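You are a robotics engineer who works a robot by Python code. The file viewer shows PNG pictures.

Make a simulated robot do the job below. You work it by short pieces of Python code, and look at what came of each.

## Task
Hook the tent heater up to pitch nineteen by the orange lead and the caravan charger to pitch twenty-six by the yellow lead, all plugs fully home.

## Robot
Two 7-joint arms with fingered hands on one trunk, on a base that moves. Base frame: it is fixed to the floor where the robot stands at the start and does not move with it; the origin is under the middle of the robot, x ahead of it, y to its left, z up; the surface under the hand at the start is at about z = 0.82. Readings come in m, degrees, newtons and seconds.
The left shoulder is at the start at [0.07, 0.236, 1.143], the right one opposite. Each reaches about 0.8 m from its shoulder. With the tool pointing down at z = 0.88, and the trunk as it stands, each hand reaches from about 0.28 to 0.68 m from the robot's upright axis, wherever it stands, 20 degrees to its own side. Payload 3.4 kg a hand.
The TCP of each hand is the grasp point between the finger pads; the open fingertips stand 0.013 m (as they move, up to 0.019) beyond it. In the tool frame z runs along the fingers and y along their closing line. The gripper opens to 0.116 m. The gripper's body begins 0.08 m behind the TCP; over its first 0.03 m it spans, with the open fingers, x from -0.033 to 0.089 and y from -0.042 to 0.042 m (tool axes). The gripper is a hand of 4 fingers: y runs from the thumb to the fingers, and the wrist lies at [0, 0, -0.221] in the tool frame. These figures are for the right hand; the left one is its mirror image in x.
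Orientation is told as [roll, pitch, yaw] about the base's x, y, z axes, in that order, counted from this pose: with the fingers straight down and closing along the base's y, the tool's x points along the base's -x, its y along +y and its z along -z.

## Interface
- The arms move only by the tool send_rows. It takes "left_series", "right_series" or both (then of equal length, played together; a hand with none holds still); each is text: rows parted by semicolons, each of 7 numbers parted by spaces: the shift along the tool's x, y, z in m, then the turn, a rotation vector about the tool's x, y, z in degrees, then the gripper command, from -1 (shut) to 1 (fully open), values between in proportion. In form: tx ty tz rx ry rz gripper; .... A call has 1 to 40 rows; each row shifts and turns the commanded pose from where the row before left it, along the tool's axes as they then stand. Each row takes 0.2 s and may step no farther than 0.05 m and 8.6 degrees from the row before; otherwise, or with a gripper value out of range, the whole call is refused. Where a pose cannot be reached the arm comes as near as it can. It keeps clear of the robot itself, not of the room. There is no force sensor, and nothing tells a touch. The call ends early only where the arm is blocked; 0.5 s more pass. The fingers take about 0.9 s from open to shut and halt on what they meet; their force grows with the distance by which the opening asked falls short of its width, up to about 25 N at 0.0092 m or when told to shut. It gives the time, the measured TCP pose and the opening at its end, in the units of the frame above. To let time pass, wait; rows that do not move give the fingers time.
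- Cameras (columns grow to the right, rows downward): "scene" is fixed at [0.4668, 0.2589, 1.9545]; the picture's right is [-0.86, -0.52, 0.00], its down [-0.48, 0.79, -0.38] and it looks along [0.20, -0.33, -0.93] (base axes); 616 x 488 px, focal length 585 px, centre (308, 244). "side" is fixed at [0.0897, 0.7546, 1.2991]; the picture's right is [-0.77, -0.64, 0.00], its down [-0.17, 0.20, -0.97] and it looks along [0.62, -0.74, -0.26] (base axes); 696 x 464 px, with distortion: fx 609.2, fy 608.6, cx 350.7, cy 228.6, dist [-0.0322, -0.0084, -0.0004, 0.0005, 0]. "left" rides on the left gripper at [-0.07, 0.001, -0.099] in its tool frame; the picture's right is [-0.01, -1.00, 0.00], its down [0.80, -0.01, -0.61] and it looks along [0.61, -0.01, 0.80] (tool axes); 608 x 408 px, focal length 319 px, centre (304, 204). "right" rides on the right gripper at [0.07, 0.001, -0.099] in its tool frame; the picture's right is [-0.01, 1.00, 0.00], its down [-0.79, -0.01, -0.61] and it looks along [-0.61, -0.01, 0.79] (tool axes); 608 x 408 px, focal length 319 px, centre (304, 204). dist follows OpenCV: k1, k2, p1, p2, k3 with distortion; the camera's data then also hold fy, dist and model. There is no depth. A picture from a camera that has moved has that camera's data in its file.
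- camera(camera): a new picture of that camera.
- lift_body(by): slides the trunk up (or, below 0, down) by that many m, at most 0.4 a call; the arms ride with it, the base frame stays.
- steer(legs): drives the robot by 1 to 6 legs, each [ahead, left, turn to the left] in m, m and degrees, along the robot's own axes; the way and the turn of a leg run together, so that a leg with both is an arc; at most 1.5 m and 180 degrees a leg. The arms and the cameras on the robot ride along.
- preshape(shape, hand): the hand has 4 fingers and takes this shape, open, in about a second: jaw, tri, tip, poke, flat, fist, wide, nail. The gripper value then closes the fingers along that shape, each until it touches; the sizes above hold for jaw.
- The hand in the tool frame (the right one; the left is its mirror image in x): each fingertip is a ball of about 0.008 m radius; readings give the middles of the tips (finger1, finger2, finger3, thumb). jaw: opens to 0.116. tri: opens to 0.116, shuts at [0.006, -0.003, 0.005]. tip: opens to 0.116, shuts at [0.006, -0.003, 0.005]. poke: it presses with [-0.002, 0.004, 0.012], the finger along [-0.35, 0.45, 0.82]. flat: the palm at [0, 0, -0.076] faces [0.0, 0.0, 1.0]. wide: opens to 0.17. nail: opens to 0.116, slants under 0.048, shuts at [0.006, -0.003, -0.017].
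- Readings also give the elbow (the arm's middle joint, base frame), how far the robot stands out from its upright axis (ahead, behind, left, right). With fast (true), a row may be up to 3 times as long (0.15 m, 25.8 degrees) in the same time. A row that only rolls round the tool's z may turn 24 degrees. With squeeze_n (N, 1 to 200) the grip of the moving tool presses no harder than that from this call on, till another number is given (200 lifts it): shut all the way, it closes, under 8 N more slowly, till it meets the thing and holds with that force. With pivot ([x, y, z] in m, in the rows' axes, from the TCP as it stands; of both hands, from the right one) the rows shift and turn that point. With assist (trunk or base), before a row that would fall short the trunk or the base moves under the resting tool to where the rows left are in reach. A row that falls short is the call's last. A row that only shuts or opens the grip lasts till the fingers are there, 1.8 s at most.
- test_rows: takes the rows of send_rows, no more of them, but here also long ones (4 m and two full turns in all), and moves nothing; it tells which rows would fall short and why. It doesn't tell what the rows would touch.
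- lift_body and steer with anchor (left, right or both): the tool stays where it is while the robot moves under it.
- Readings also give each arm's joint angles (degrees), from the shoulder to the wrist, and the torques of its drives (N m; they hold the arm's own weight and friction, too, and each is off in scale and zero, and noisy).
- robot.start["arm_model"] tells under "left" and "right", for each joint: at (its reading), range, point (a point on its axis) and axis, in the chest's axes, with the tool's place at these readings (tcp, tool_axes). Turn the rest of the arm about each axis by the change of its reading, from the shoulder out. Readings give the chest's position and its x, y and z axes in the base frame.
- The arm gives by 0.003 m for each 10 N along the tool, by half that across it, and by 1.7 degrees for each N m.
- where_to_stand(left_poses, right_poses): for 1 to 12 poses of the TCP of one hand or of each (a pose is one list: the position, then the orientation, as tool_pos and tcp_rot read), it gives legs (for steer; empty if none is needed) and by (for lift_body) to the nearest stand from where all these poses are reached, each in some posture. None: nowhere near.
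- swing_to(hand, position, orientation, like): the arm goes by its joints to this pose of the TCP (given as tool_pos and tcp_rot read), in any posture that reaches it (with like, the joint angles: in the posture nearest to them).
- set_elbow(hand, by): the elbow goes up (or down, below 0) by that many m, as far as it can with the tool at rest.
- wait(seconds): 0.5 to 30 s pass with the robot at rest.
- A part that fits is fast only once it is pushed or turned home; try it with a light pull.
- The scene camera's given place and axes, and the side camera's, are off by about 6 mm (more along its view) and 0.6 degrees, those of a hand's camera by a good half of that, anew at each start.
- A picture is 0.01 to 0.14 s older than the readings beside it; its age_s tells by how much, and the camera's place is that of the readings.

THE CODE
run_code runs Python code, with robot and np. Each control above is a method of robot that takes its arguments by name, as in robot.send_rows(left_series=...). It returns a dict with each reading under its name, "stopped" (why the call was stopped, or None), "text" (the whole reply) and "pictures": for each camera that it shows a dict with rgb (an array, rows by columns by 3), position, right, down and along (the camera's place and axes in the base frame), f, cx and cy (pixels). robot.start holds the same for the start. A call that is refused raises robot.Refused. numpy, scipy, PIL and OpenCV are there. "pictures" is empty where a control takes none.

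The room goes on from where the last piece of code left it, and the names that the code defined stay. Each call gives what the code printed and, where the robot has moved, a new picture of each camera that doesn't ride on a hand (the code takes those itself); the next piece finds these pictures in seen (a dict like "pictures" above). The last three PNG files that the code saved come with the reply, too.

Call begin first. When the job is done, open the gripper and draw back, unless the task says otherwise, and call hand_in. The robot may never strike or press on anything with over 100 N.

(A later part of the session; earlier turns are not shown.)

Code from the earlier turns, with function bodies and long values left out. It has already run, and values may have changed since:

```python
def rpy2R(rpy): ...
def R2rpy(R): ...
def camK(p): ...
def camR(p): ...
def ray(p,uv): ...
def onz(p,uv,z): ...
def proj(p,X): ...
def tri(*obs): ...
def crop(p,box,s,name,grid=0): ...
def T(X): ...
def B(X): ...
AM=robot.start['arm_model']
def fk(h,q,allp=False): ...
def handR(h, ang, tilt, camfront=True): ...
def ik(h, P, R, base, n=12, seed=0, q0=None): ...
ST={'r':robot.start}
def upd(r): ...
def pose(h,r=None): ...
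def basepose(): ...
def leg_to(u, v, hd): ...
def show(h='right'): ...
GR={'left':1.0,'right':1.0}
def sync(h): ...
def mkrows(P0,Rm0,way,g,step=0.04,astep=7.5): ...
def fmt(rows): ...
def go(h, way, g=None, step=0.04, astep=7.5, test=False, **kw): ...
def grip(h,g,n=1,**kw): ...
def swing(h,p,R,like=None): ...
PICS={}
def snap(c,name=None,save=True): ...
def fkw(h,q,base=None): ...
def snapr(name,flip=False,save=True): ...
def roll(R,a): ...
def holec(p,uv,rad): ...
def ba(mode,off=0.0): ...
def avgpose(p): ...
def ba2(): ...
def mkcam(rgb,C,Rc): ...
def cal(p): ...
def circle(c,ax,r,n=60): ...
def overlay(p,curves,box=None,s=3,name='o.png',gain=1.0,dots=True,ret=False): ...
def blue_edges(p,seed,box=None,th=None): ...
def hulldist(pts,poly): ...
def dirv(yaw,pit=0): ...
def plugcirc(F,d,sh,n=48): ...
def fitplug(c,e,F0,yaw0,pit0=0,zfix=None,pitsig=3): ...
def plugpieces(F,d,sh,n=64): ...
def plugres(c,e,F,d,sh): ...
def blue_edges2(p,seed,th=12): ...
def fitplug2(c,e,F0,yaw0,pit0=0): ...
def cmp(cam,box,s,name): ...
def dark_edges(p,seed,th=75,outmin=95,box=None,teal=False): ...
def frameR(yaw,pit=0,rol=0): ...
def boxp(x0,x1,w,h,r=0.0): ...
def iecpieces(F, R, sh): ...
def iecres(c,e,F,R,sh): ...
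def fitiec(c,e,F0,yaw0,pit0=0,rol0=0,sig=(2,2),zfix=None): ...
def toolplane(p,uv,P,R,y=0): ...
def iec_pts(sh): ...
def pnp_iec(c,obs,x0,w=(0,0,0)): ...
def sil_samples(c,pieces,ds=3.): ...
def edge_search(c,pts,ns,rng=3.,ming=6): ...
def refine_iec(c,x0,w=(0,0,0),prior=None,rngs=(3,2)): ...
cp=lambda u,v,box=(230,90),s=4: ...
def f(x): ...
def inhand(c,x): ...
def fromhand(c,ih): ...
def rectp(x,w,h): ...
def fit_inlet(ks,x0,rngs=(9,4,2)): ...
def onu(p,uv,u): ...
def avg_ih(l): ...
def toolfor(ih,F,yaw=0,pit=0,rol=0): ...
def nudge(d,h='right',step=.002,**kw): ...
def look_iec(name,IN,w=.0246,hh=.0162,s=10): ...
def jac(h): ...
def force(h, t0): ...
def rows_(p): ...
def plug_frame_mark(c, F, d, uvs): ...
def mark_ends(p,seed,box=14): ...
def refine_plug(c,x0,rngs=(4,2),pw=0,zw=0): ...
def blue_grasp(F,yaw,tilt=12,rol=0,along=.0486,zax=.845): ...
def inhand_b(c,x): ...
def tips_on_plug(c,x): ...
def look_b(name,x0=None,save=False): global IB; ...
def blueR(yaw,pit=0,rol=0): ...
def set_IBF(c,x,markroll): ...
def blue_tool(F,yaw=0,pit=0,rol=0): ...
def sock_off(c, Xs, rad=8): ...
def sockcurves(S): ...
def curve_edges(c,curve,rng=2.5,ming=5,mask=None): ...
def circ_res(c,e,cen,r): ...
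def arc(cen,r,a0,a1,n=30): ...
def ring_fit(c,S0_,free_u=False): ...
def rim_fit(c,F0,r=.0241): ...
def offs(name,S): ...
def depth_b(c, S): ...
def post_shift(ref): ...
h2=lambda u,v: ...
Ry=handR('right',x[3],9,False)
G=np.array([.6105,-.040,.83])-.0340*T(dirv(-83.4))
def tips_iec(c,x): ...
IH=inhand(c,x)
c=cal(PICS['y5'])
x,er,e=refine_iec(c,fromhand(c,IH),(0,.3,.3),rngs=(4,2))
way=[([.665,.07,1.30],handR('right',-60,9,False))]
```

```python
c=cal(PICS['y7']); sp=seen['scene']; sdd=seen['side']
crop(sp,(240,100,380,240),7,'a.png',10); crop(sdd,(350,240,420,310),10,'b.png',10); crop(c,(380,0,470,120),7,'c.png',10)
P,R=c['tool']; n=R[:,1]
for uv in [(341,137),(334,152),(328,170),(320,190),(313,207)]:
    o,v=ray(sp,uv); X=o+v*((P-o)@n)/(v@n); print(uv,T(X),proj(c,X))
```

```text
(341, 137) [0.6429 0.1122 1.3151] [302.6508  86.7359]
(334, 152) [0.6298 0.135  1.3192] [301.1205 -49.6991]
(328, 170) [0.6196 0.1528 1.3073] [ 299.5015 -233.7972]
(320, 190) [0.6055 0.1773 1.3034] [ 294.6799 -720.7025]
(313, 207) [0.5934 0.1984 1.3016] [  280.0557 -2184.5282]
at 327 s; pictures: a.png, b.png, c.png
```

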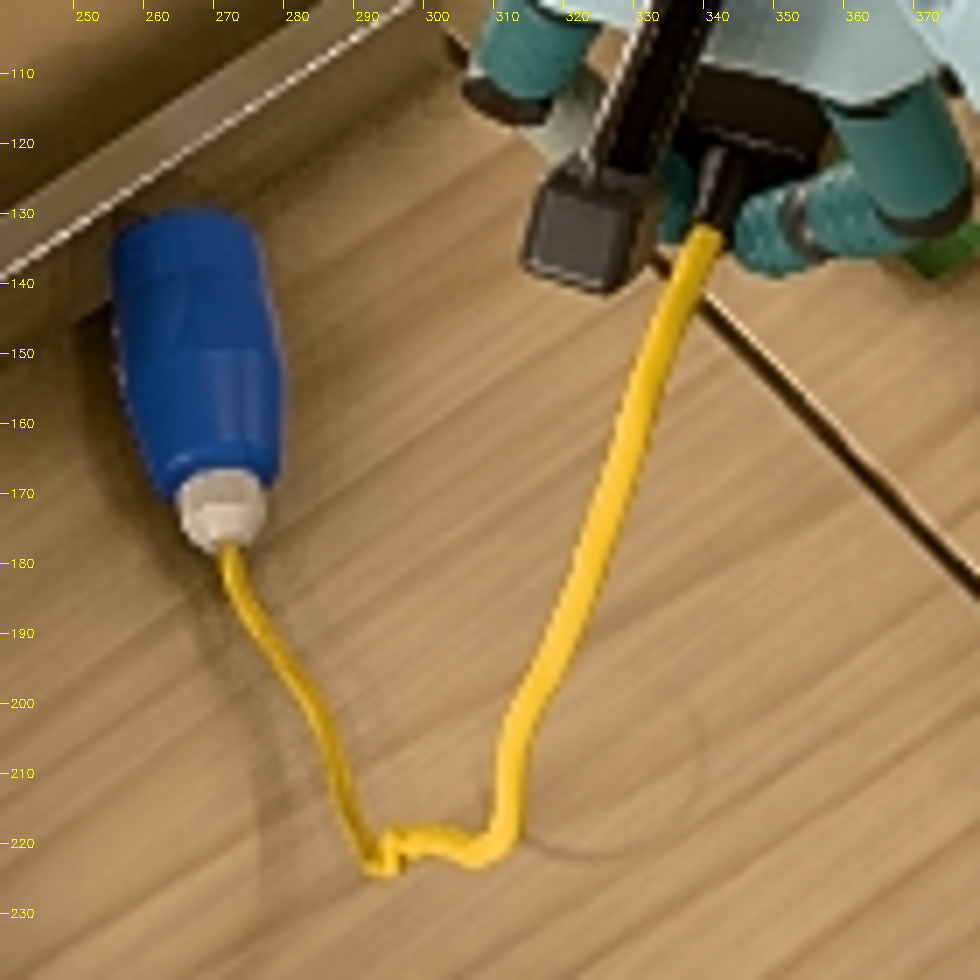

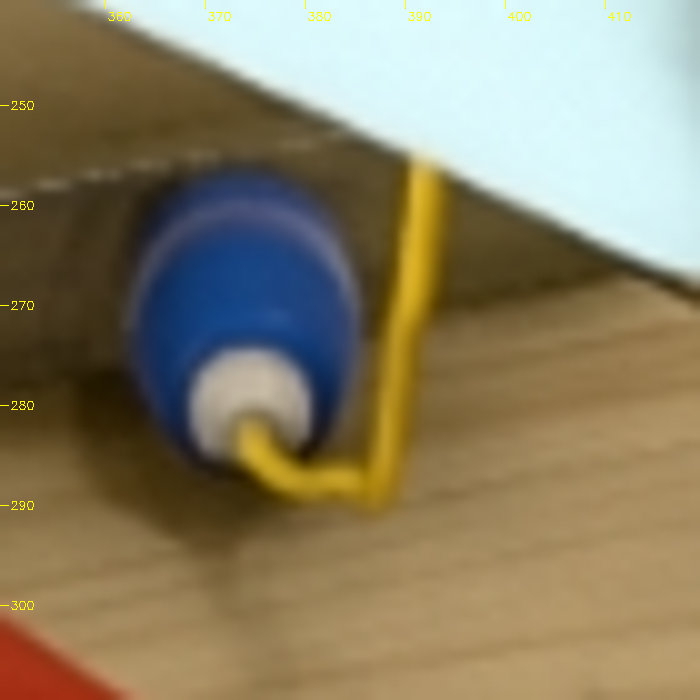

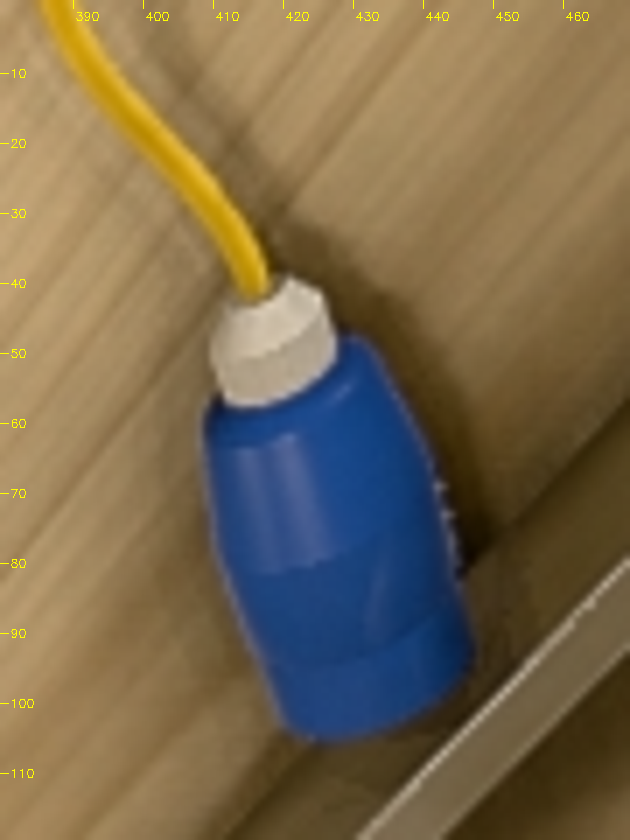

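```python
go('right',[([.61,.05,1.28],handR('right',-75,9,False))],step=.015,astep=5)
r=upd(robot.lift_body(by=-0.20)); sync('right'); sync('left'); show()
way=[([.52,.0,.98],handR('right',-83,9,False)),([.45,-.02,.90],handR('right',-83,9,False))]
print(go('right',way,test=True)); go('right',way,step=.015,astep=5); show(); snapr('y8')
```

```text
err mm [ 0.5 -1.8  0.3] deg [ 0.05 -0.19 -0.17]
right T [0.6112 0.0488 1.0807] z [ 0.04  -0.151 -0.988] x [-0.254  0.954 -0.156] open 0.0156 q [105.4, 47.6, -92.9, 58.7, 85.3, -101.7, -5.4] elbow [0.302 0.053 1.233] base [0.033 0.471 0.2  ] chest z 1.1803 t 331.6
every row is in reach
right fingertips at the last pose, as now bent (base frame): [[0.429, -0.156, 0.894], [0.431, -0.196, 0.898], [0.391, -0.186, 0.898], [0.409, -0.152, 0.894]]
err mm [-0.1  3.5  1.4] deg [ 0.2   0.02 -0.  ]
right T [ 0.4499 -0.0165  0.9014] z [ 0.019 -0.152 -0.988] x [-0.12   0.981 -0.153] open 0.0159 q [87.2, 86.5, -97.3, 102.1, 78.8, -81.5, 10.4] elbow [ 0.15  -0.033  1.175] base [0.033 0.471 0.2  ] chest z 1.1807 t 335.7
at 336 s; pictures: scene, side, y8.png
```

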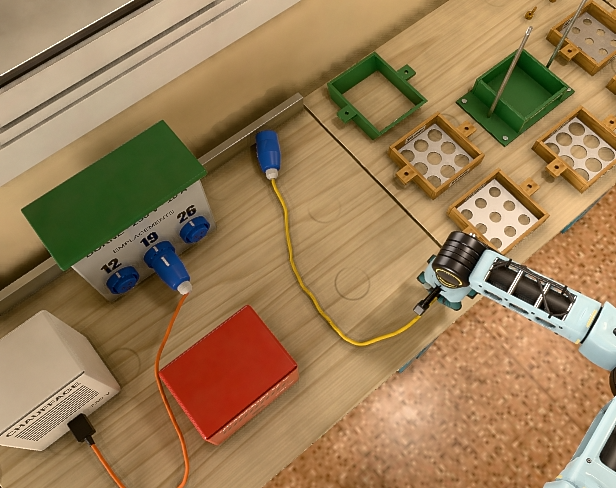

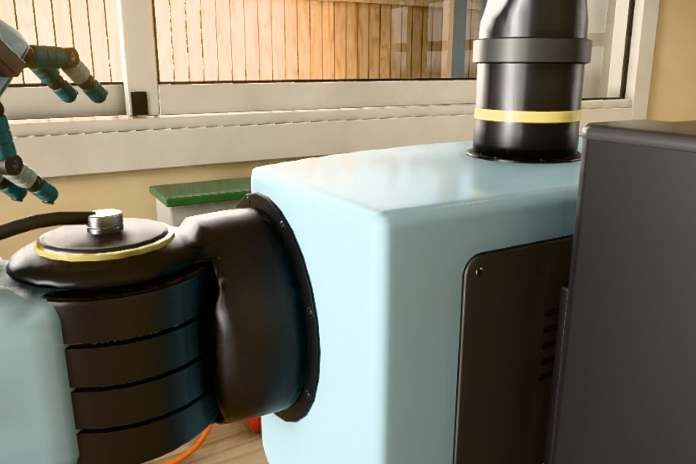

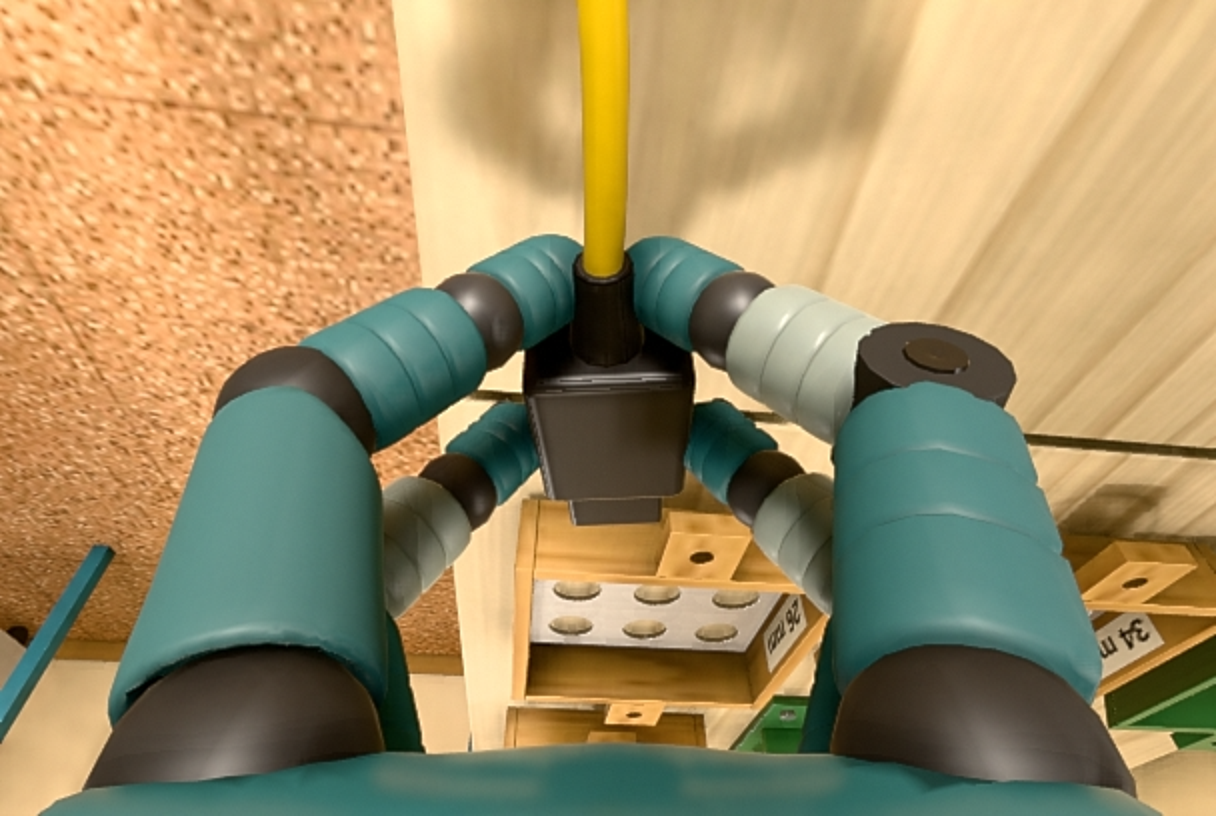

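```python
c=cal(PICS['y8']); x,er,e=refine_iec(c,fromhand(c,IH),(0,.1,.3),rngs=(5,3,2)); print(x,er,tips_iec(c,x))
Ry2=handR('right',-83,13,False)
go('right',[([.53,-.015,.87],Ry2),([.585,-.01,.85],Ry2),([.585,-.01,.8385],Ry2)],step=.012,astep=4)
rows=[[0]*6+[g] for g in np.linspace(-.6,0,6)]
r=upd(robot.send_rows(right_series=fmt(rows))); GR['right']=0
snapr('y9',save=False); nudge([0,0,25],step=.006); nudge([0,0,80],step=.02); snapr('y10'); show()
```

```text
[  0.4554  -0.0488   0.8942 -80.9121  -4.7902  -1.7848] 0.6753235095227978 [[-49.8, 10.4, -2.6], [-12.6, 20.2, 4.9], [-13.8, -20.2, 3.1], [-50.9, -9.3, -4.9]]
err mm [-2.1  1.8 -0.4] deg [ 0.32 -0.16  0.04]
err mm [-1.2  2.2  0.7] deg [ 0.32 -0.16  0.04]
err mm [ 0.7  0.3 -2.1] deg [ 0.32 -0.16  0.04]
right T [ 0.5857 -0.0097  0.9414] z [ 0.03  -0.218 -0.976] x [-0.119  0.968 -0.22 ] open 0.059 q [92.9, 58.0, -98.7, 67.4, 81.0, -85.1, 3.4] elbow [0.272 0.015 1.184] base [0.033 0.471 0.2  ] chest z 1.1799 t 344.5
at 344 s; pictures: scene, side, y10.png
```

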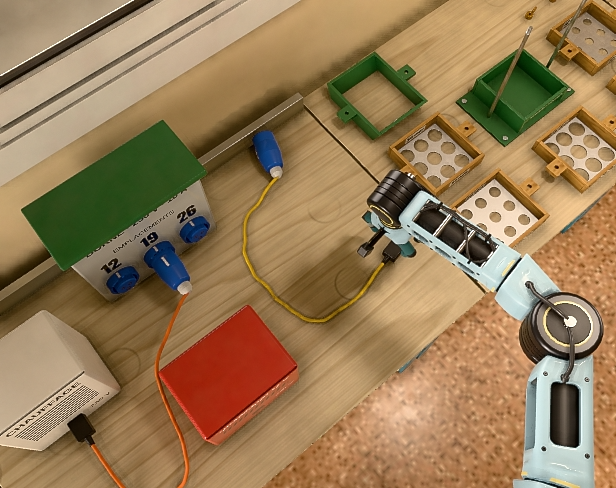

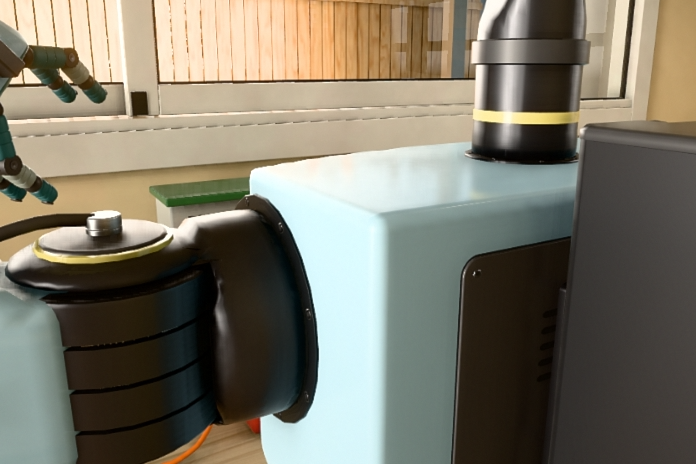

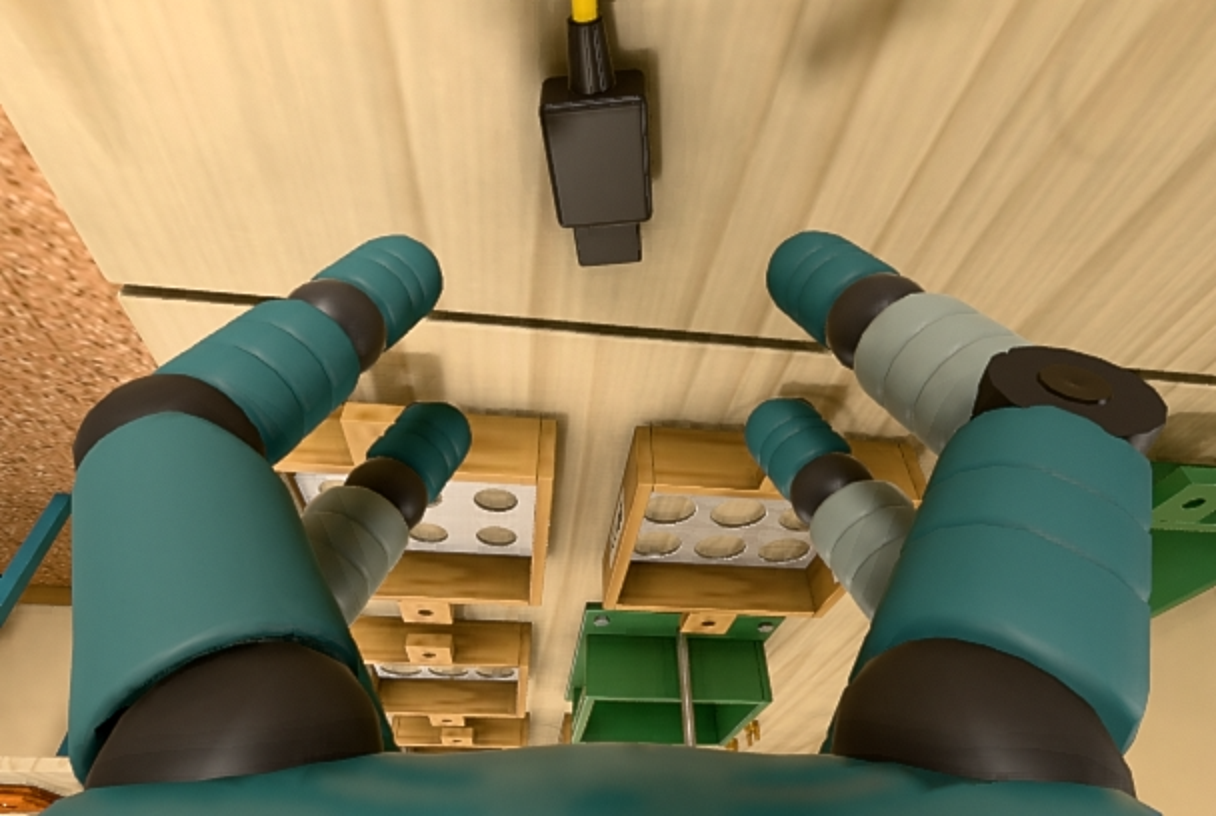

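```python
print(T(onz(seen['scene'],(261,133),.85)),T(onz(seen['scene'],(277,173),.85)))
def poseB(F,yaw,rol,tilt=12):
    return blue_grasp(F[:2],yaw,tilt,rol,zax=F[2])
keys=[([.965,.045,.845],-15,-8),([.90,.08,.93],-10,20),([.81,.20,.92],0,60),([.81,.28,.894],0,82),([.865,.28,.894],0,82)]
for bs in [(.15,.30,45,1.16),(.16,.25,55,1.18),(.17,.33,35,1.14),(.16,.22,40,1.14)]:
    print(bs)
    for q0 in ([80,50,-90,60,80,-80,-40],[80,50,-90,60,-100,80,140]):
        q=np.array(q0); out=[]
        for F,y,rl in keys:
            p_,R_=poseB(F,y,rl); o=ik('right',B(p_),R_,bs,n=1,q0=q)
            if o: q=o[0][1]; out.append((o[0][0],o[0][1].astype(int).tolist(),o[0][2].tolist()))
            else: out.append(None)
        for o in out: print('    ',o)
        print()
```

```text
[0.9751 0.0317 0.85  ] [0.8732 0.0659 0.85  ]
(0.15, 0.3, 45, 1.16)
     (43.0, [45, 83, -57, 59, 78, -72, -53], [0.59, 0.03, 1.13])
     (35.0, [75, 112, -85, 87, 108, -61, -61], [0.5, -0.06, 1.18])
     (18.0, [111, 129, -120, 101, 135, -54, -87], [0.43, -0.08, 1.09])
     (1.0, [140, 137, -146, 93, 142, -55, -100], [0.43, -0.03, 1.0])
     (0.0, [160, 138, -147, 78, 129, -65, -93], [0.47, 0.01, 0.97])

     (44.0, [54, 83, -68, 59, -100, 71, 127], [0.59, 0.03, 1.13])
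     (30.0, [30, 117, -62, 87, -45, 46, 108], [0.52, -0.03, 1.26])
     (28.0, [25, 119, -80, 101, 31, 49, 39], [0.52, -0.03, 1.26])
     (47.0, [9, 100, -68, 93, 51, 61, 23], [0.56, -0.01, 1.18])
     (55.0, [8, 92, -59, 78, 41, 60, 36], [0.57, -0.0, 1.15])

(0.16, 0.25, 55, 1.18)
     (49.0, [27, 98, -62, 70, 95, -58, -45], [0.62, 0.02, 1.2])
     (22.0, [78, 125, -93, 96, 107, -55, -58], [0.51, -0.08, 1.21])
     (7.0, [102, 140, -119, 107, 140, -47, -93], [0.44, -0.09, 1.13])
     (3.0, [129, 144, -141, 97, 149, -49, -108], [0.45, -0.05, 1.03])
     (6.0, [142, 140, -141, 84, 142, -56, -102], [0.49, -0.02, 1.01])

     (37.0, [13, 100, -51, 69, -81, 56, 135], [0.62, 0.02, 1.21])
     (19.0, [31, 128, -78, 96, -33, 35, 101], [0.54, -0.02, 1.31])
     (24.0, [11, 123, -86, 107, 55, 55, 19], [0.58, 0.01, 1.3])
     (45.0, [5, 102, -78, 97, 66, 68, 10], [0.62, 0.02, 1.21])
     (48.0, [5, 97, -72, 84, 60, 67, 22], [0.62, 0.02, 1.19])

(0.17, 0.33, 35, 1.14)
     (38.0, [66, 73, -71, 59, 73, -77, -54], [0.59, 0.02, 1.11])
     (45.0, [63, 102, -69, 87, 107, -64, -60], [0.5, -0.06, 1.16])
     (25.0, [111, 118, -121, 103, 139, -53, -87], [0.43, -0.09, 1.09])
     None
     None

     (39.0, [72, 74, -81, 59, -104, 76, 127], [0.59, 0.02, 1.11])
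     (39.0, [26, 108, -44, 87, -59, 55, 115], [0.5, -0.05, 1.21])
     (34.0, [32, 113, -72, 103, 10, 45, 56], [0.48, -0.06, 1.21])
     (48.0, [11, 96, -58, 96, 36, 52, 33], [0.53, -0.04, 1.15])
     (62.0, [12, 85, -48, 81, 20, 53, 49], [0.54, -0.03, 1.1])

(0.16, 0.22, 40, 1.14)
     (35.0, [70, 70, -76, 63, 72, -80, -42], [0.61, -0.03, 1.11])
     (47.0, [54, 100, -60, 95, 101, -62, -43], [0.53, -0.13, 1.17])
     (26.0, [103, 112, -119, 111, 138, -35, -79], [0.48, -0.17, 1.11])
     None
     None

     (33.0, [74, 71, -83, 63, -105, 79, 139], [0.61, -0.03, 1.11])
     (37.0, [29, 104, -41, 95, -72, 56, 135], [0.53, -0.13, 1.19])
     (33.0, [32, 110, -66, 111, 11, 29, 61], [0.51, -0.14, 1.21])
     (43.0, [12, 90, -52, 101, 40, 38, 29], [0.56, -0.11, 1.12])
     (58.0, [15, 81, -46, 86, 20, 39, 48], [0.56, -0.1, 1.08])
at 344 s; pictures: none, as the robot has not moved
```

```python
import inspect
p=snap('scene','s_now'); p2=snap('side','side_now'); p3=snapr('r_now'); show('right'); show('left')
```

```text
right T [ 0.5857 -0.0097  0.9414] z [ 0.03  -0.218 -0.976] x [-0.119  0.968 -0.22 ] open 0.059 q [92.9, 58.0, -98.7, 67.4, 81.0, -85.1, 3.4] elbow [0.272 0.015 1.184] base [0.033 0.471 0.2  ] chest z 1.1799 t 344.5
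left T [0.4357 0.6999 1.2404] z [ 0.476 -0.581 -0.66 ] x [-0.774 -0.633  0.   ] open 0.0932 q [91.0, 86.2, -47.4, 122.2, -58.5, 77.0, -5.1] elbow [0.139 0.979 1.201] base [0.033 0.471 0.2  ] chest z 1.1799 t 344.5
at 344 s; pictures: s_now.png, side_now.png, r_now.png
```

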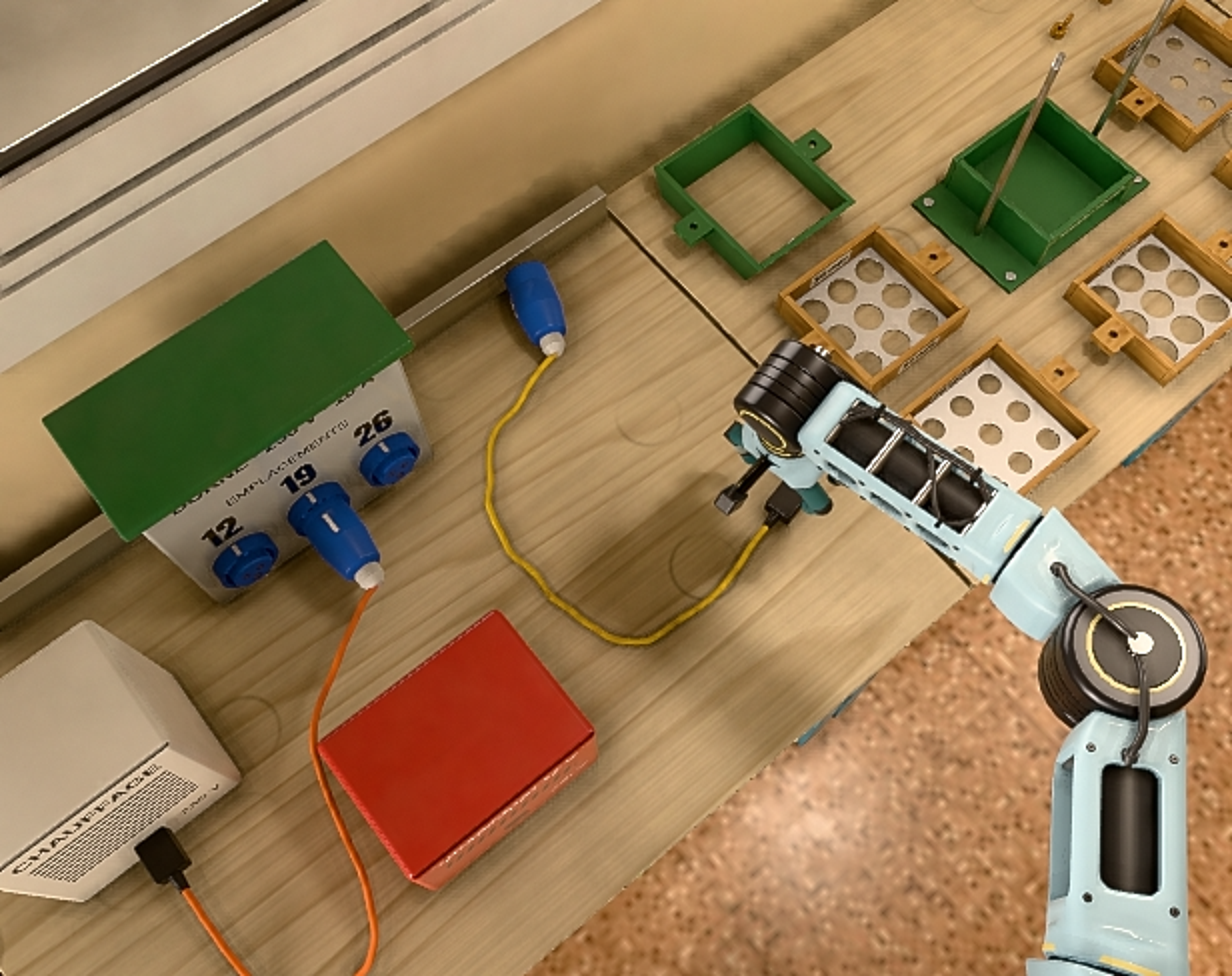

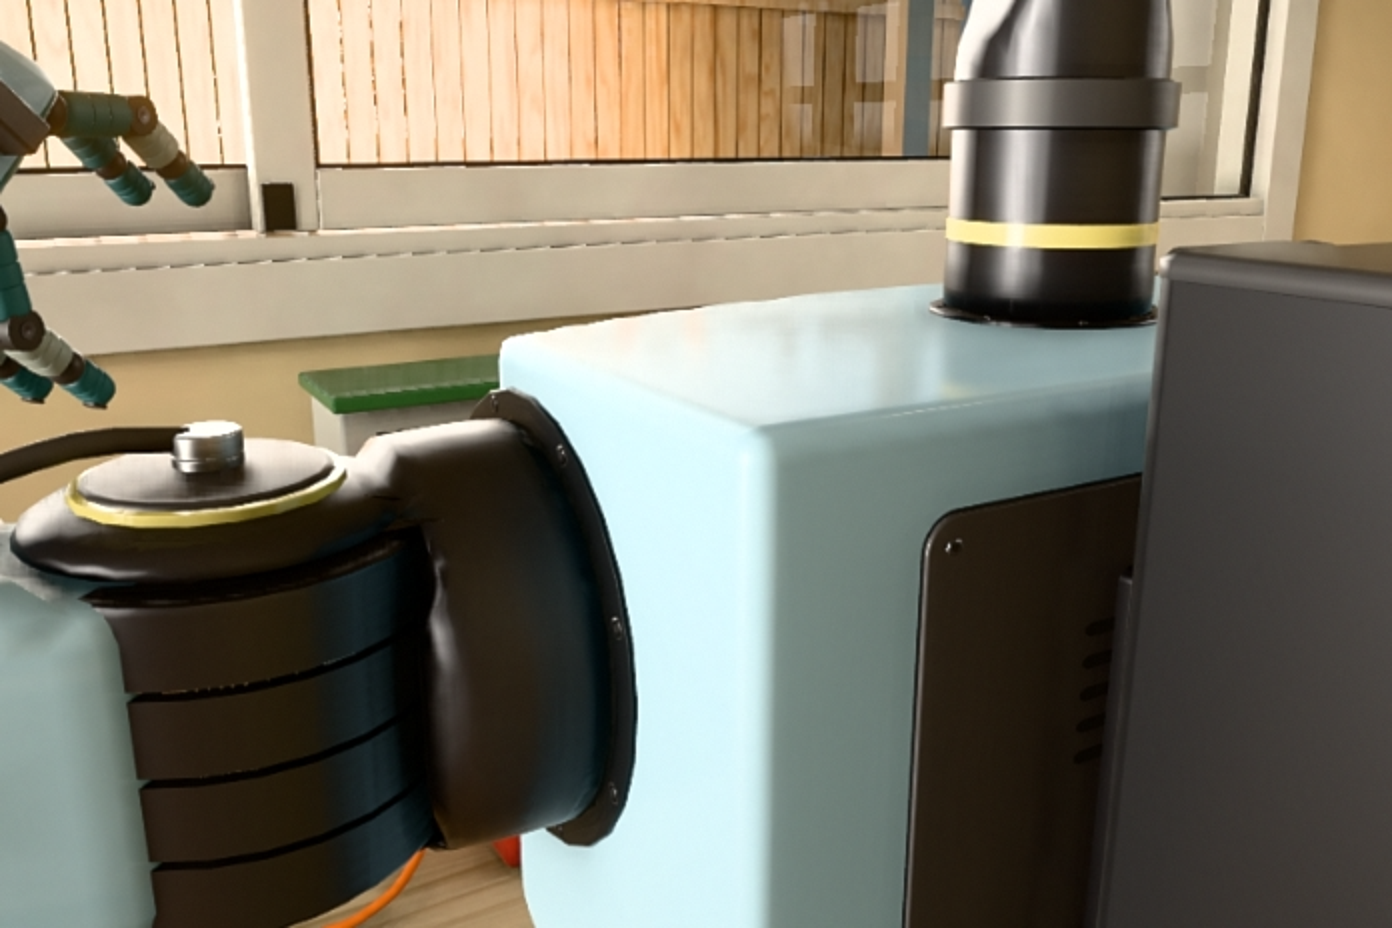

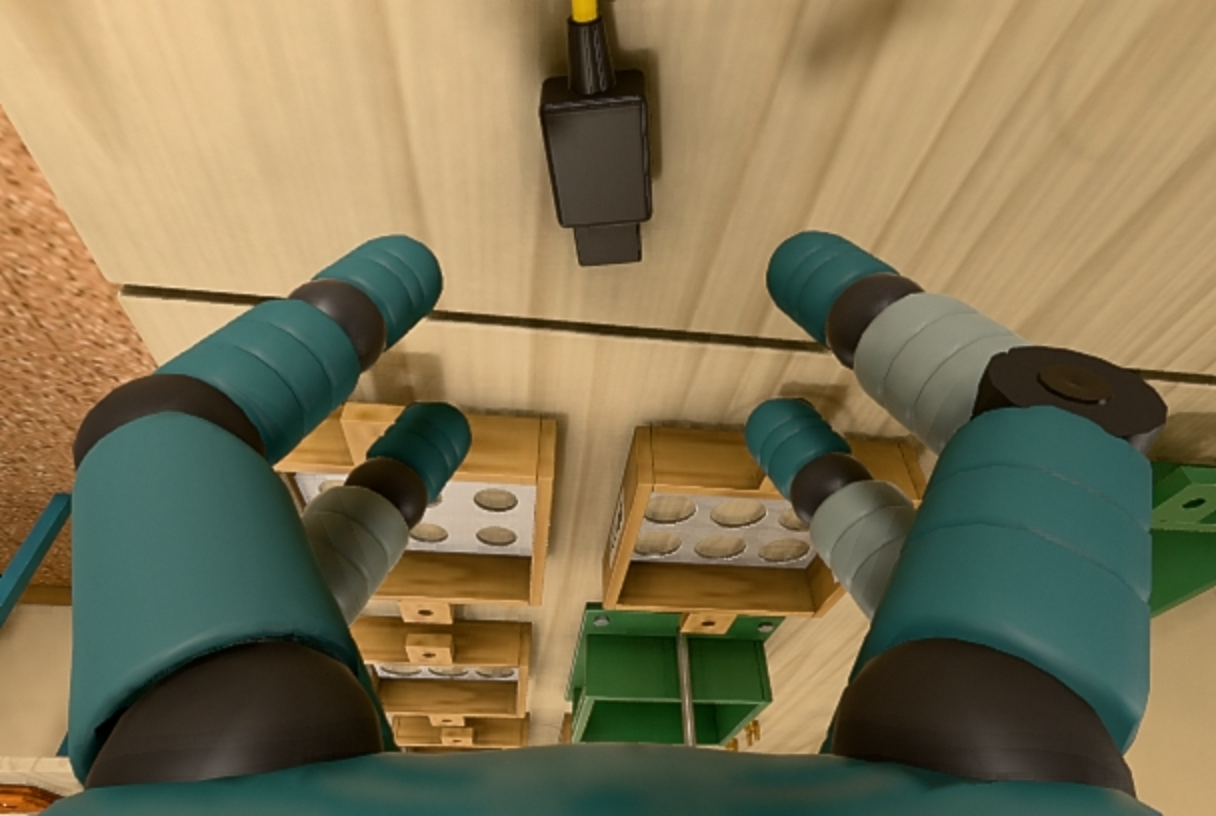

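```python
r=ST['r']
for k,v in r.items():
    if k not in('pictures','text'): print(k,v)
print(robot.start['text'][:3000])
s=PICS['s_now']
for uv in [(410,358),(400,370),(432,345),(565,230),(588,205)]:
    print(uv,T(onz(s,uv,0.0)).round(3),T(onz(s,uv,0.1)).round(3),T(onz(s,uv,0.7)).round(3))
print(np.array(AM['right']['range']))
```

```text
stopped None
time 344.5
left_tool_pos [0.6488, 0.5087, 1.2404]
left_tcp_rot [-48.7, 0.0, 19.3]
left_opening 0.0932
left_shape jaw
left_fingertips [[-0.0187, 0.055, 0.0048], [0.0188, 0.0544, 0.0053], [0.0194, -0.0536, 0.0046], [-0.0184, -0.054, 0.0049]]
left_joint angles [91.0, 86.2, -47.4, 122.2, -58.5, 77.0, -5.1]
left_joint torques [5.16, -0.44, 4.25, -2.27, 0.04, -0.67, -0.04]
left_elbow [0.4653, 0.872, 1.2007]
right_tool_pos [0.5471, -0.2094, 0.9414]
right_tcp_rot [0.2, -12.7, -103.0]
right_opening 0.059
right_shape jaw
right_fingertips [[0.0188, 0.0365, 0.0043], [-0.0193, 0.037, 0.005], [-0.0186, -0.0377, 0.0051], [0.0184, -0.0385, 0.005]]
right_joint angles [92.9, 58.0, -98.7, 67.4, 81.0, -85.1, 3.4]
right_joint torques [12.16, -0.65, 5.52, -0.93, -0.13, -0.1, 0.0]
right_elbow [0.2604, -0.0785, 1.184]
right joints allow a turn about the tool's z of [170.0, -170.0]
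trunk travel left (down, up) [-0.685, 0.255]
robot x, y, heading [0.192, 0.4316, -19.8]
stands out [0.619, 0.263, 0.573, 0.517]
chest position [0.1935, 0.4295, 1.1799]
chest axes [[0.9408, -0.3388, -0.0023], [0.3389, 0.9408, 0.0001], [0.0021, -0.0009, 1.0]]
time: 0.0
left_tool_pos: [0.3951, 0.1119, 1.2186]
left_tcp_rot: [0.0, 0.1, 0.1]
left_opening: 0.1158
left_shape: jaw
left_fingertips: [[-0.019, 0.0661, 0.0052], [0.019, 0.0658, 0.0054], [0.019, -0.0658, 0.0053], [-0.0187, -0.0659, 0.0054]]
left_joint angles: [127.3, 30.5, -82.8, 87.7, -56.2, 115.2, -22.9]
left_joint torques: [9.42, -0.23, 4.37, -2.73, 0.01, -0.04, -0.07]
left_elbow: [0.2677, 0.3495, 1.3006]
right_tool_pos: [0.3608, -0.1992, 1.2555]
right_tcp_rot: [0.1, 0.0, -0.2]
right_opening: 0.1159
right_shape: jaw
right_fingertips: [[0.0192, 0.0659, 0.0048], [-0.0189, 0.0661, 0.0048], [-0.0194, -0.0658, 0.0047], [0.019, -0.0658, 0.0052]]
right_joint angles: [-8.7, 146.6, 45.5, 92.0, -30.5, 104.5, 129.6]
right_joint torques: [6.78, 2.56, 3.01, -4.18, 0.02, 0.0, 0.0]
right_elbow: [0.1252, -0.3707, 1.3759]
trunk travel left (down, up): [-0.65, 0.29]
robot x, y, heading: [0.0005, -0.0005, 0.2]
stands out: [0.491, 0.263, 0.418, 0.448]
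chest position: [0.0028, 0.0001, 1.1431]
chest axes: [[1.0, 0.0, -0.0022], [0.0, 1.0, 0.0003], [0.0022, -0.0003, 1.0]]
(410, 358) [ 0.44  -0.108  0.   ] [ 0.435 -0.082  0.1  ] [0.408 0.075 0.7  ]
(400, 370) [ 0.431 -0.055  0.   ] [ 0.427 -0.032  0.1  ] [0.402 0.109 0.7  ]
(432, 345) [ 0.425 -0.196  0.   ] [ 0.421 -0.165  0.1  ] [0.398 0.019 0.7  ]
(565, 230) [ 0.428 -0.866  0.   ] [ 0.424 -0.801  0.1  ] [ 0.4   -0.411  0.7  ]
(588, 205) [ 0.443 -1.009  0.   ] [ 0.438 -0.937  0.1  ] [ 0.41  -0.503  0.7  ]
[[ -66.  170.]
 [ -23.  147.]
 [-147.  147.]
 [   2.  144.]
 [-164.  164.]
 [-115.  115.]
 [-172.  172.]]
at 344 s; pictures: none, as the robot has not moved
```

```python
sync('left')
print(go('left',[((0.30,0.78,1.10),None)],test=True))
go('left',[((0.30,0.78,1.10),None)]); show('left')
p=snap('left','l_under')
```

```text
every row is in reach
left fingertips at the last pose, as now bent (base frame): [[0.555, 0.666, 1.055], [0.52, 0.653, 1.056], [0.543, 0.586, 1.137], [0.579, 0.598, 1.137]]
err mm [ 3.5 -0.6  0.9] deg [-0.08 -0.06 -0.  ]
left T [0.3035 0.7794 1.1009] z [ 0.477 -0.582 -0.659] x [-0.774 -0.633  0.   ] open 0.0932 q [99.2, 141.1, -75.4, 143.8, -42.4, 73.3, -46.8] elbow [-0.092  0.896  1.149] base [0.033 0.471 0.2  ] chest z 1.1716 t 346.3
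at 346 s; pictures: scene, side, l_under.png
```

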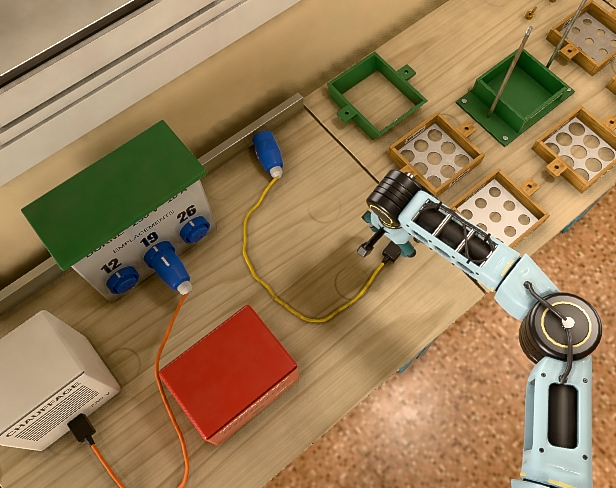

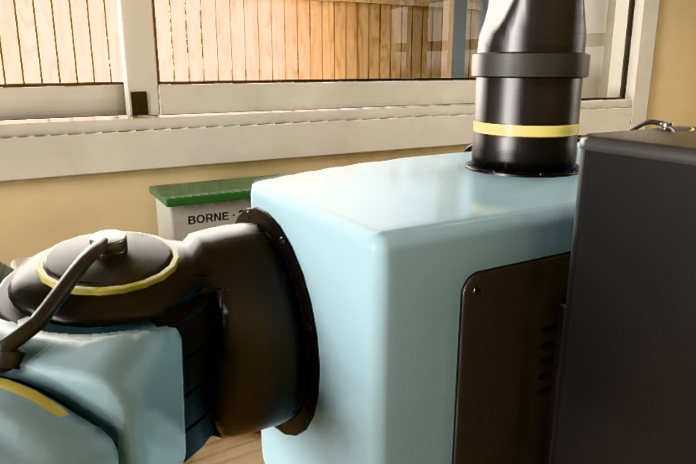

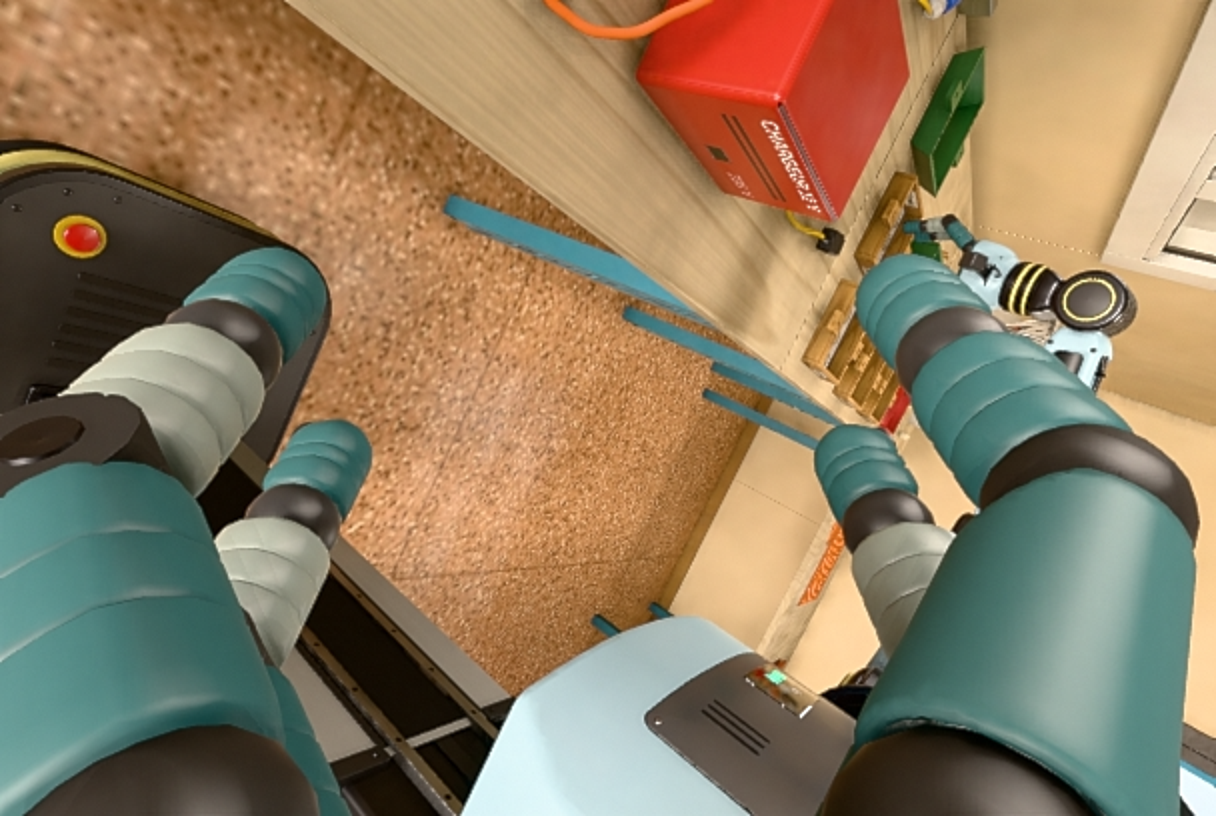

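```python
p=PICS['l_under']
print('leg',T(onz(p,(224,103),0)).round(3),T(onz(p,(313,157),0)).round(3))
for uv in [(20,70),(80,92),(140,122),(163,150),(140,215)]: print(uv,[T(onz(p,uv,z)).round(3) for z in (.2,.3)])
st=(0.15,0.30,42,1.16)
tests=[('above',)+poseB((0.965,0.045,0.98),-15,0),('grasp0',)+poseB((0.965,0.045,0.845),-15,0),('grasp-18',)+poseB((0.965,0.045,0.845),-15,-18),('put',)+poseB((0.82,0.10,0.845),-10,18),('put-18',)+poseB((0.82,0.10,0.845),-10,-18),('ins30',)+poseB((0.864,0.2795,0.894),0,30),('ins72',)+poseB((0.864,0.2795,0.894),0,72)]
for n,P,R in tests:
    print(n,P.round(3),ik('right',B(P),R,st,n=3,q0=[45,90,-68,70,-80,60,110])[:3])
```

```text
leg [ 0.438 -0.061  0.   ] [ 0.43 -0.88  0.  ]
(20, 70) [array([0.249, 0.641, 0.2  ]), array([0.256, 0.666, 0.3  ])]
(80, 92) [array([0.255, 0.522, 0.2  ]), array([0.26 , 0.559, 0.3  ])]
(140, 122) [array([0.24 , 0.353, 0.2  ]), array([0.247, 0.408, 0.3  ])]
(163, 150) [array([0.182, 0.25 , 0.2  ]), array([0.195, 0.315, 0.3  ])]
(140, 215) [array([-0.054,  0.235,  0.2  ]), array([-0.016,  0.302,  0.3  ])]
above [0.917 0.058 0.985] [(34.0, array([-21., 113.,  -4.,  61., -64.,  68., 120.]), array([0.57, 0.02, 1.25])), (27.0, array([  83.,   85.,  -73.,   61., -102.,   88.,  123.]), array([0.58, 0.  , 1.16])), (26.0, array([  71.,   84.,  -60.,   61., -104.,   89.,  122.]), array([0.58, 0.  , 1.16]))]
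grasp0 [0.917 0.058 0.85 ] [(48.0, array([ 55.,  82., -67.,  58., -94.,  67., 124.]), array([0.58, 0.01, 1.13])), (48.0, array([ 55.,  82., -67.,  58., -94.,  67., 124.]), array([0.58, 0.01, 1.13])), (48.0, array([ 55.,  82., -67.,  58., -94.,  67., 124.]), array([0.58, 0.01, 1.13]))]
grasp-18 [0.917 0.059 0.85 ] [(37.0, array([  71.,   72.,  -85.,   52., -109.,   78.,  130.]), array([0.61, 0.05, 1.13])), (37.0, array([  71.,   72.,  -85.,   52., -109.,   78.,  130.]), array([0.61, 0.05, 1.13]))]
put [0.771 0.107 0.85 ] [(26.0, array([ 10., 121., -60., 107., -43.,  21., 111.]), array([ 0.52, -0.02,  1.28])), (25.0, array([  6., 122., -59., 107., -37.,  19., 106.]), array([ 0.52, -0.01,  1.29])), (25.0, array([  6., 122., -59., 107., -37.,  19., 106.]), array([ 0.52, -0.01,  1.29]))]
put-18 [0.771 0.11  0.85 ] [(13.0, array([  13.,   98.,  -38.,  106., -108.,   76.,  159.]), array([ 0.55, -0.02,  1.19])), (13.0, array([   9.,   99.,  -34.,  106., -107.,   75.,  159.]), array([ 0.55, -0.02,  1.19]))]
ins30 [0.814 0.277 0.898] [(43.0, array([  3., 102., -26., 100., -64.,  37., 129.]), array([ 0.56, -0.02,  1.2 ])), (43.0, array([  6., 100., -28., 100., -65.,  38., 129.]), array([ 0.56, -0.02,  1.2 ])), (35.0, array([-12., 112., -20., 100., -46.,  29., 118.]), array([0.56, 0.01, 1.25]))]
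ins72 [0.814 0.275 0.896] [(53.0, array([ 12.,  94., -55.,  84.,  26.,  47.,  45.]), array([ 0.55, -0.02,  1.16])), (53.0, array([ 12.,  94., -55.,  84.,  26.,  47.,  45.]), array([ 0.55, -0.02,  1.16])), (53.0, array([ 12.,  94., -55.,  84.,  26.,  47.,  45.]), array([ 0.55, -0.02,  1.16]))]
at 346 s; pictures: none, as the robot has not moved
```

```python
sync('right')
go('right',[((0.58,0.02,1.05),None),((0.54,0.08,1.20),None)]); show()
Rn=handR('right',-50,25,False)
sol=ik('right',B((0.56,0.05,1.2)),Rn,(0.033,0.471,0.2,1.17),n=6,q0=[45,90,-68,80,-80,60,110]); print(sol)
```

```text
err mm [-2.1  3.8  3.3] deg [ 0.01 -0.1   0.02]
right T [0.5379 0.0838 1.2033] z [ 0.03  -0.218 -0.976] x [-0.119  0.968 -0.22 ] open 0.059 q [129.7, 48.5, -105.5, 71.0, 96.4, -115.0, 10.6] elbow [0.264 0.047 1.296] base [0.033 0.471 0.2  ] chest z 1.1731 t 348.9
[(16.0, array([-29., 131.,  42.,  82., 101., -91., -22.]), array([0.21, 0.04, 1.33])), (13.0, array([-26., 134.,  37.,  82., -75.,  88., 157.]), array([0.21, 0.05, 1.34])), (10.0, array([ 130.,   57., -104.,   82.,  -96.,  105.,  158.]), array([0.24, 0.02, 1.28])), (4.0, array([ 92., -19.,  48.,  82., 100., 108.,  81.]), array([0.37, 0.31, 1.2 ])), (1.0, array([144., -22., 126.,  82.,  38.,  66.,  97.]), array([0.27, 0.32, 1.37]))]
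at 349 s; pictures: scene, side
```

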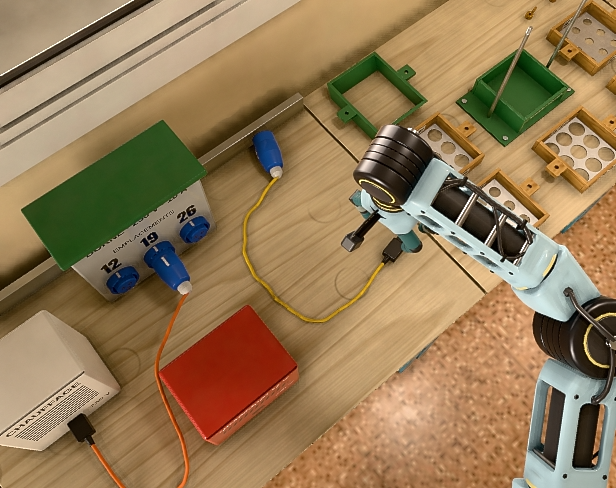

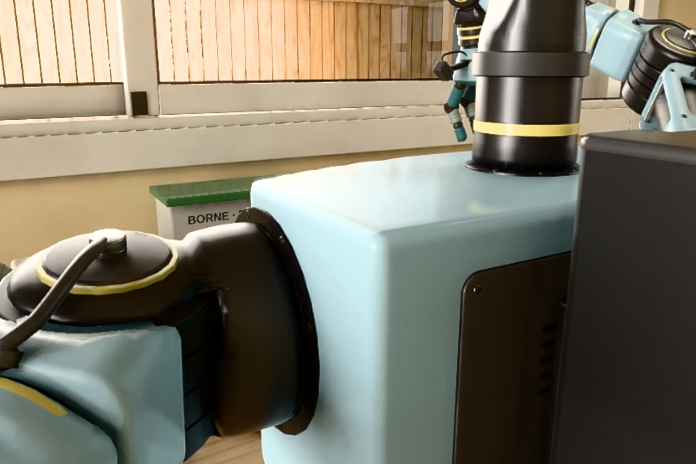

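```python
upd(robot.lift_body(by=0.15)); sync('right'); sync('left'); show()
Rn=handR('right',-45,20,False)
sol=ik('right',B((0.56,0.12,1.17)),Rn,(0.033,0.471,0.2,1.32),n=5,q0=[45,90,-68,80,-80,60,110]); print(sol)
```

```text
right T [0.5383 0.0818 1.3535] z [ 0.03  -0.218 -0.976] x [-0.117  0.968 -0.22 ] open 0.059 q [130.3, 48.5, -106.3, 71.1, 96.9, -114.7, 10.6] elbow [0.262 0.046 1.446] base [0.033 0.471 0.2  ] chest z 1.3222 t 351.2
[(0.0, array([  95.,   62.,  -87.,  100., -106.,   95.,  172.]), array([0.25, 0.01, 1.34])), (0.0, array([-35., 137.,  26., 100., -76.,  63., 172.]), array([0.24, 0.06, 1.48])), (0.0, array([-35., 137.,  26., 100., -76.,  63., 172.]), array([0.24, 0.06, 1.48])), (0.0, array([ 52., -19.,  27., 100., 130., 115.,  92.]), array([0.32, 0.31, 1.18]))]
at 351 s; pictures: scene, side
```

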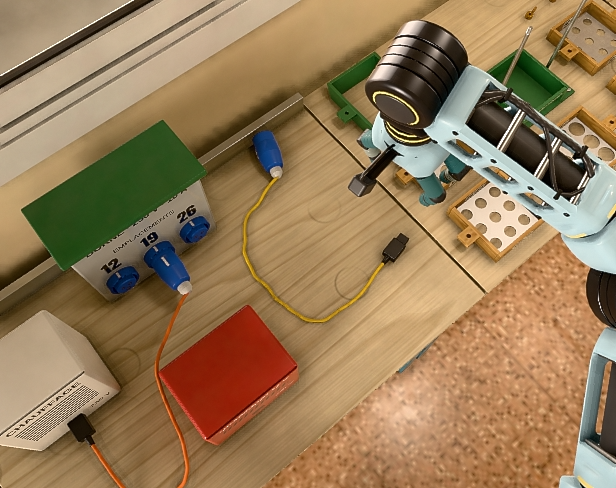

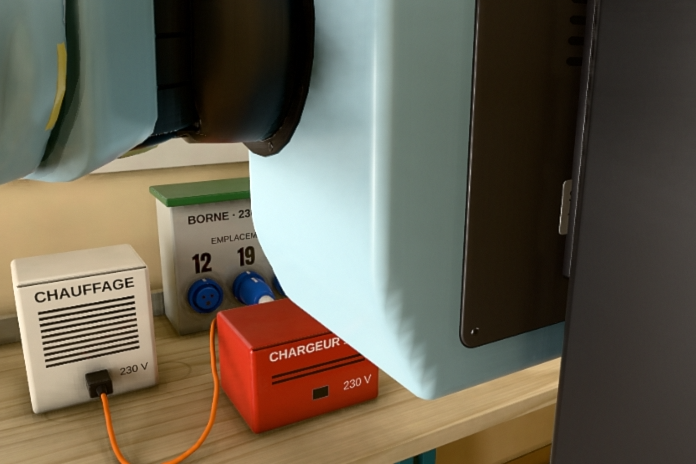

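```python
qg=np.array([70,85,-67,80,-85,70,120.])
P,R,pts=fkw('right',qg); print(P.round(3),T(R[:,2]).round(2),T(R[:,0]).round(2))
q0=np.array(ST['r']['right_joint angles'])
for t in np.linspace(0,1,7): print(fkw('right',q0+(qg-q0)*t)[0].round(2))
try:
    swing('right',P,R,like=qg)
except robot.Refused as e: print('refused',e)
```

```text
[ 0.54  -0.072  1.128] [ 0.4   0.08 -0.91] [-0.75  0.6  -0.27]
[0.53 0.09 1.36]
[ 0.66 -0.    1.36]
[ 0.73 -0.06  1.42]
[ 0.74 -0.04  1.46]
[0.73 0.02 1.4 ]
[0.67 0.03 1.26]
[ 0.54 -0.07  1.13]
right T [ 0.5405 -0.0726  1.1272] z [ 0.394  0.086 -0.915] x [-0.751  0.604 -0.267] open 0.0585 q [107.4, 85.9, -105.2, 81.1, -82.1, 69.5, 120.4] elbow [ 0.153 -0.036  1.318] base [0.033 0.471 0.2  ] chest z 1.3102 t 355.4
at 355 s; pictures: scene, side
```

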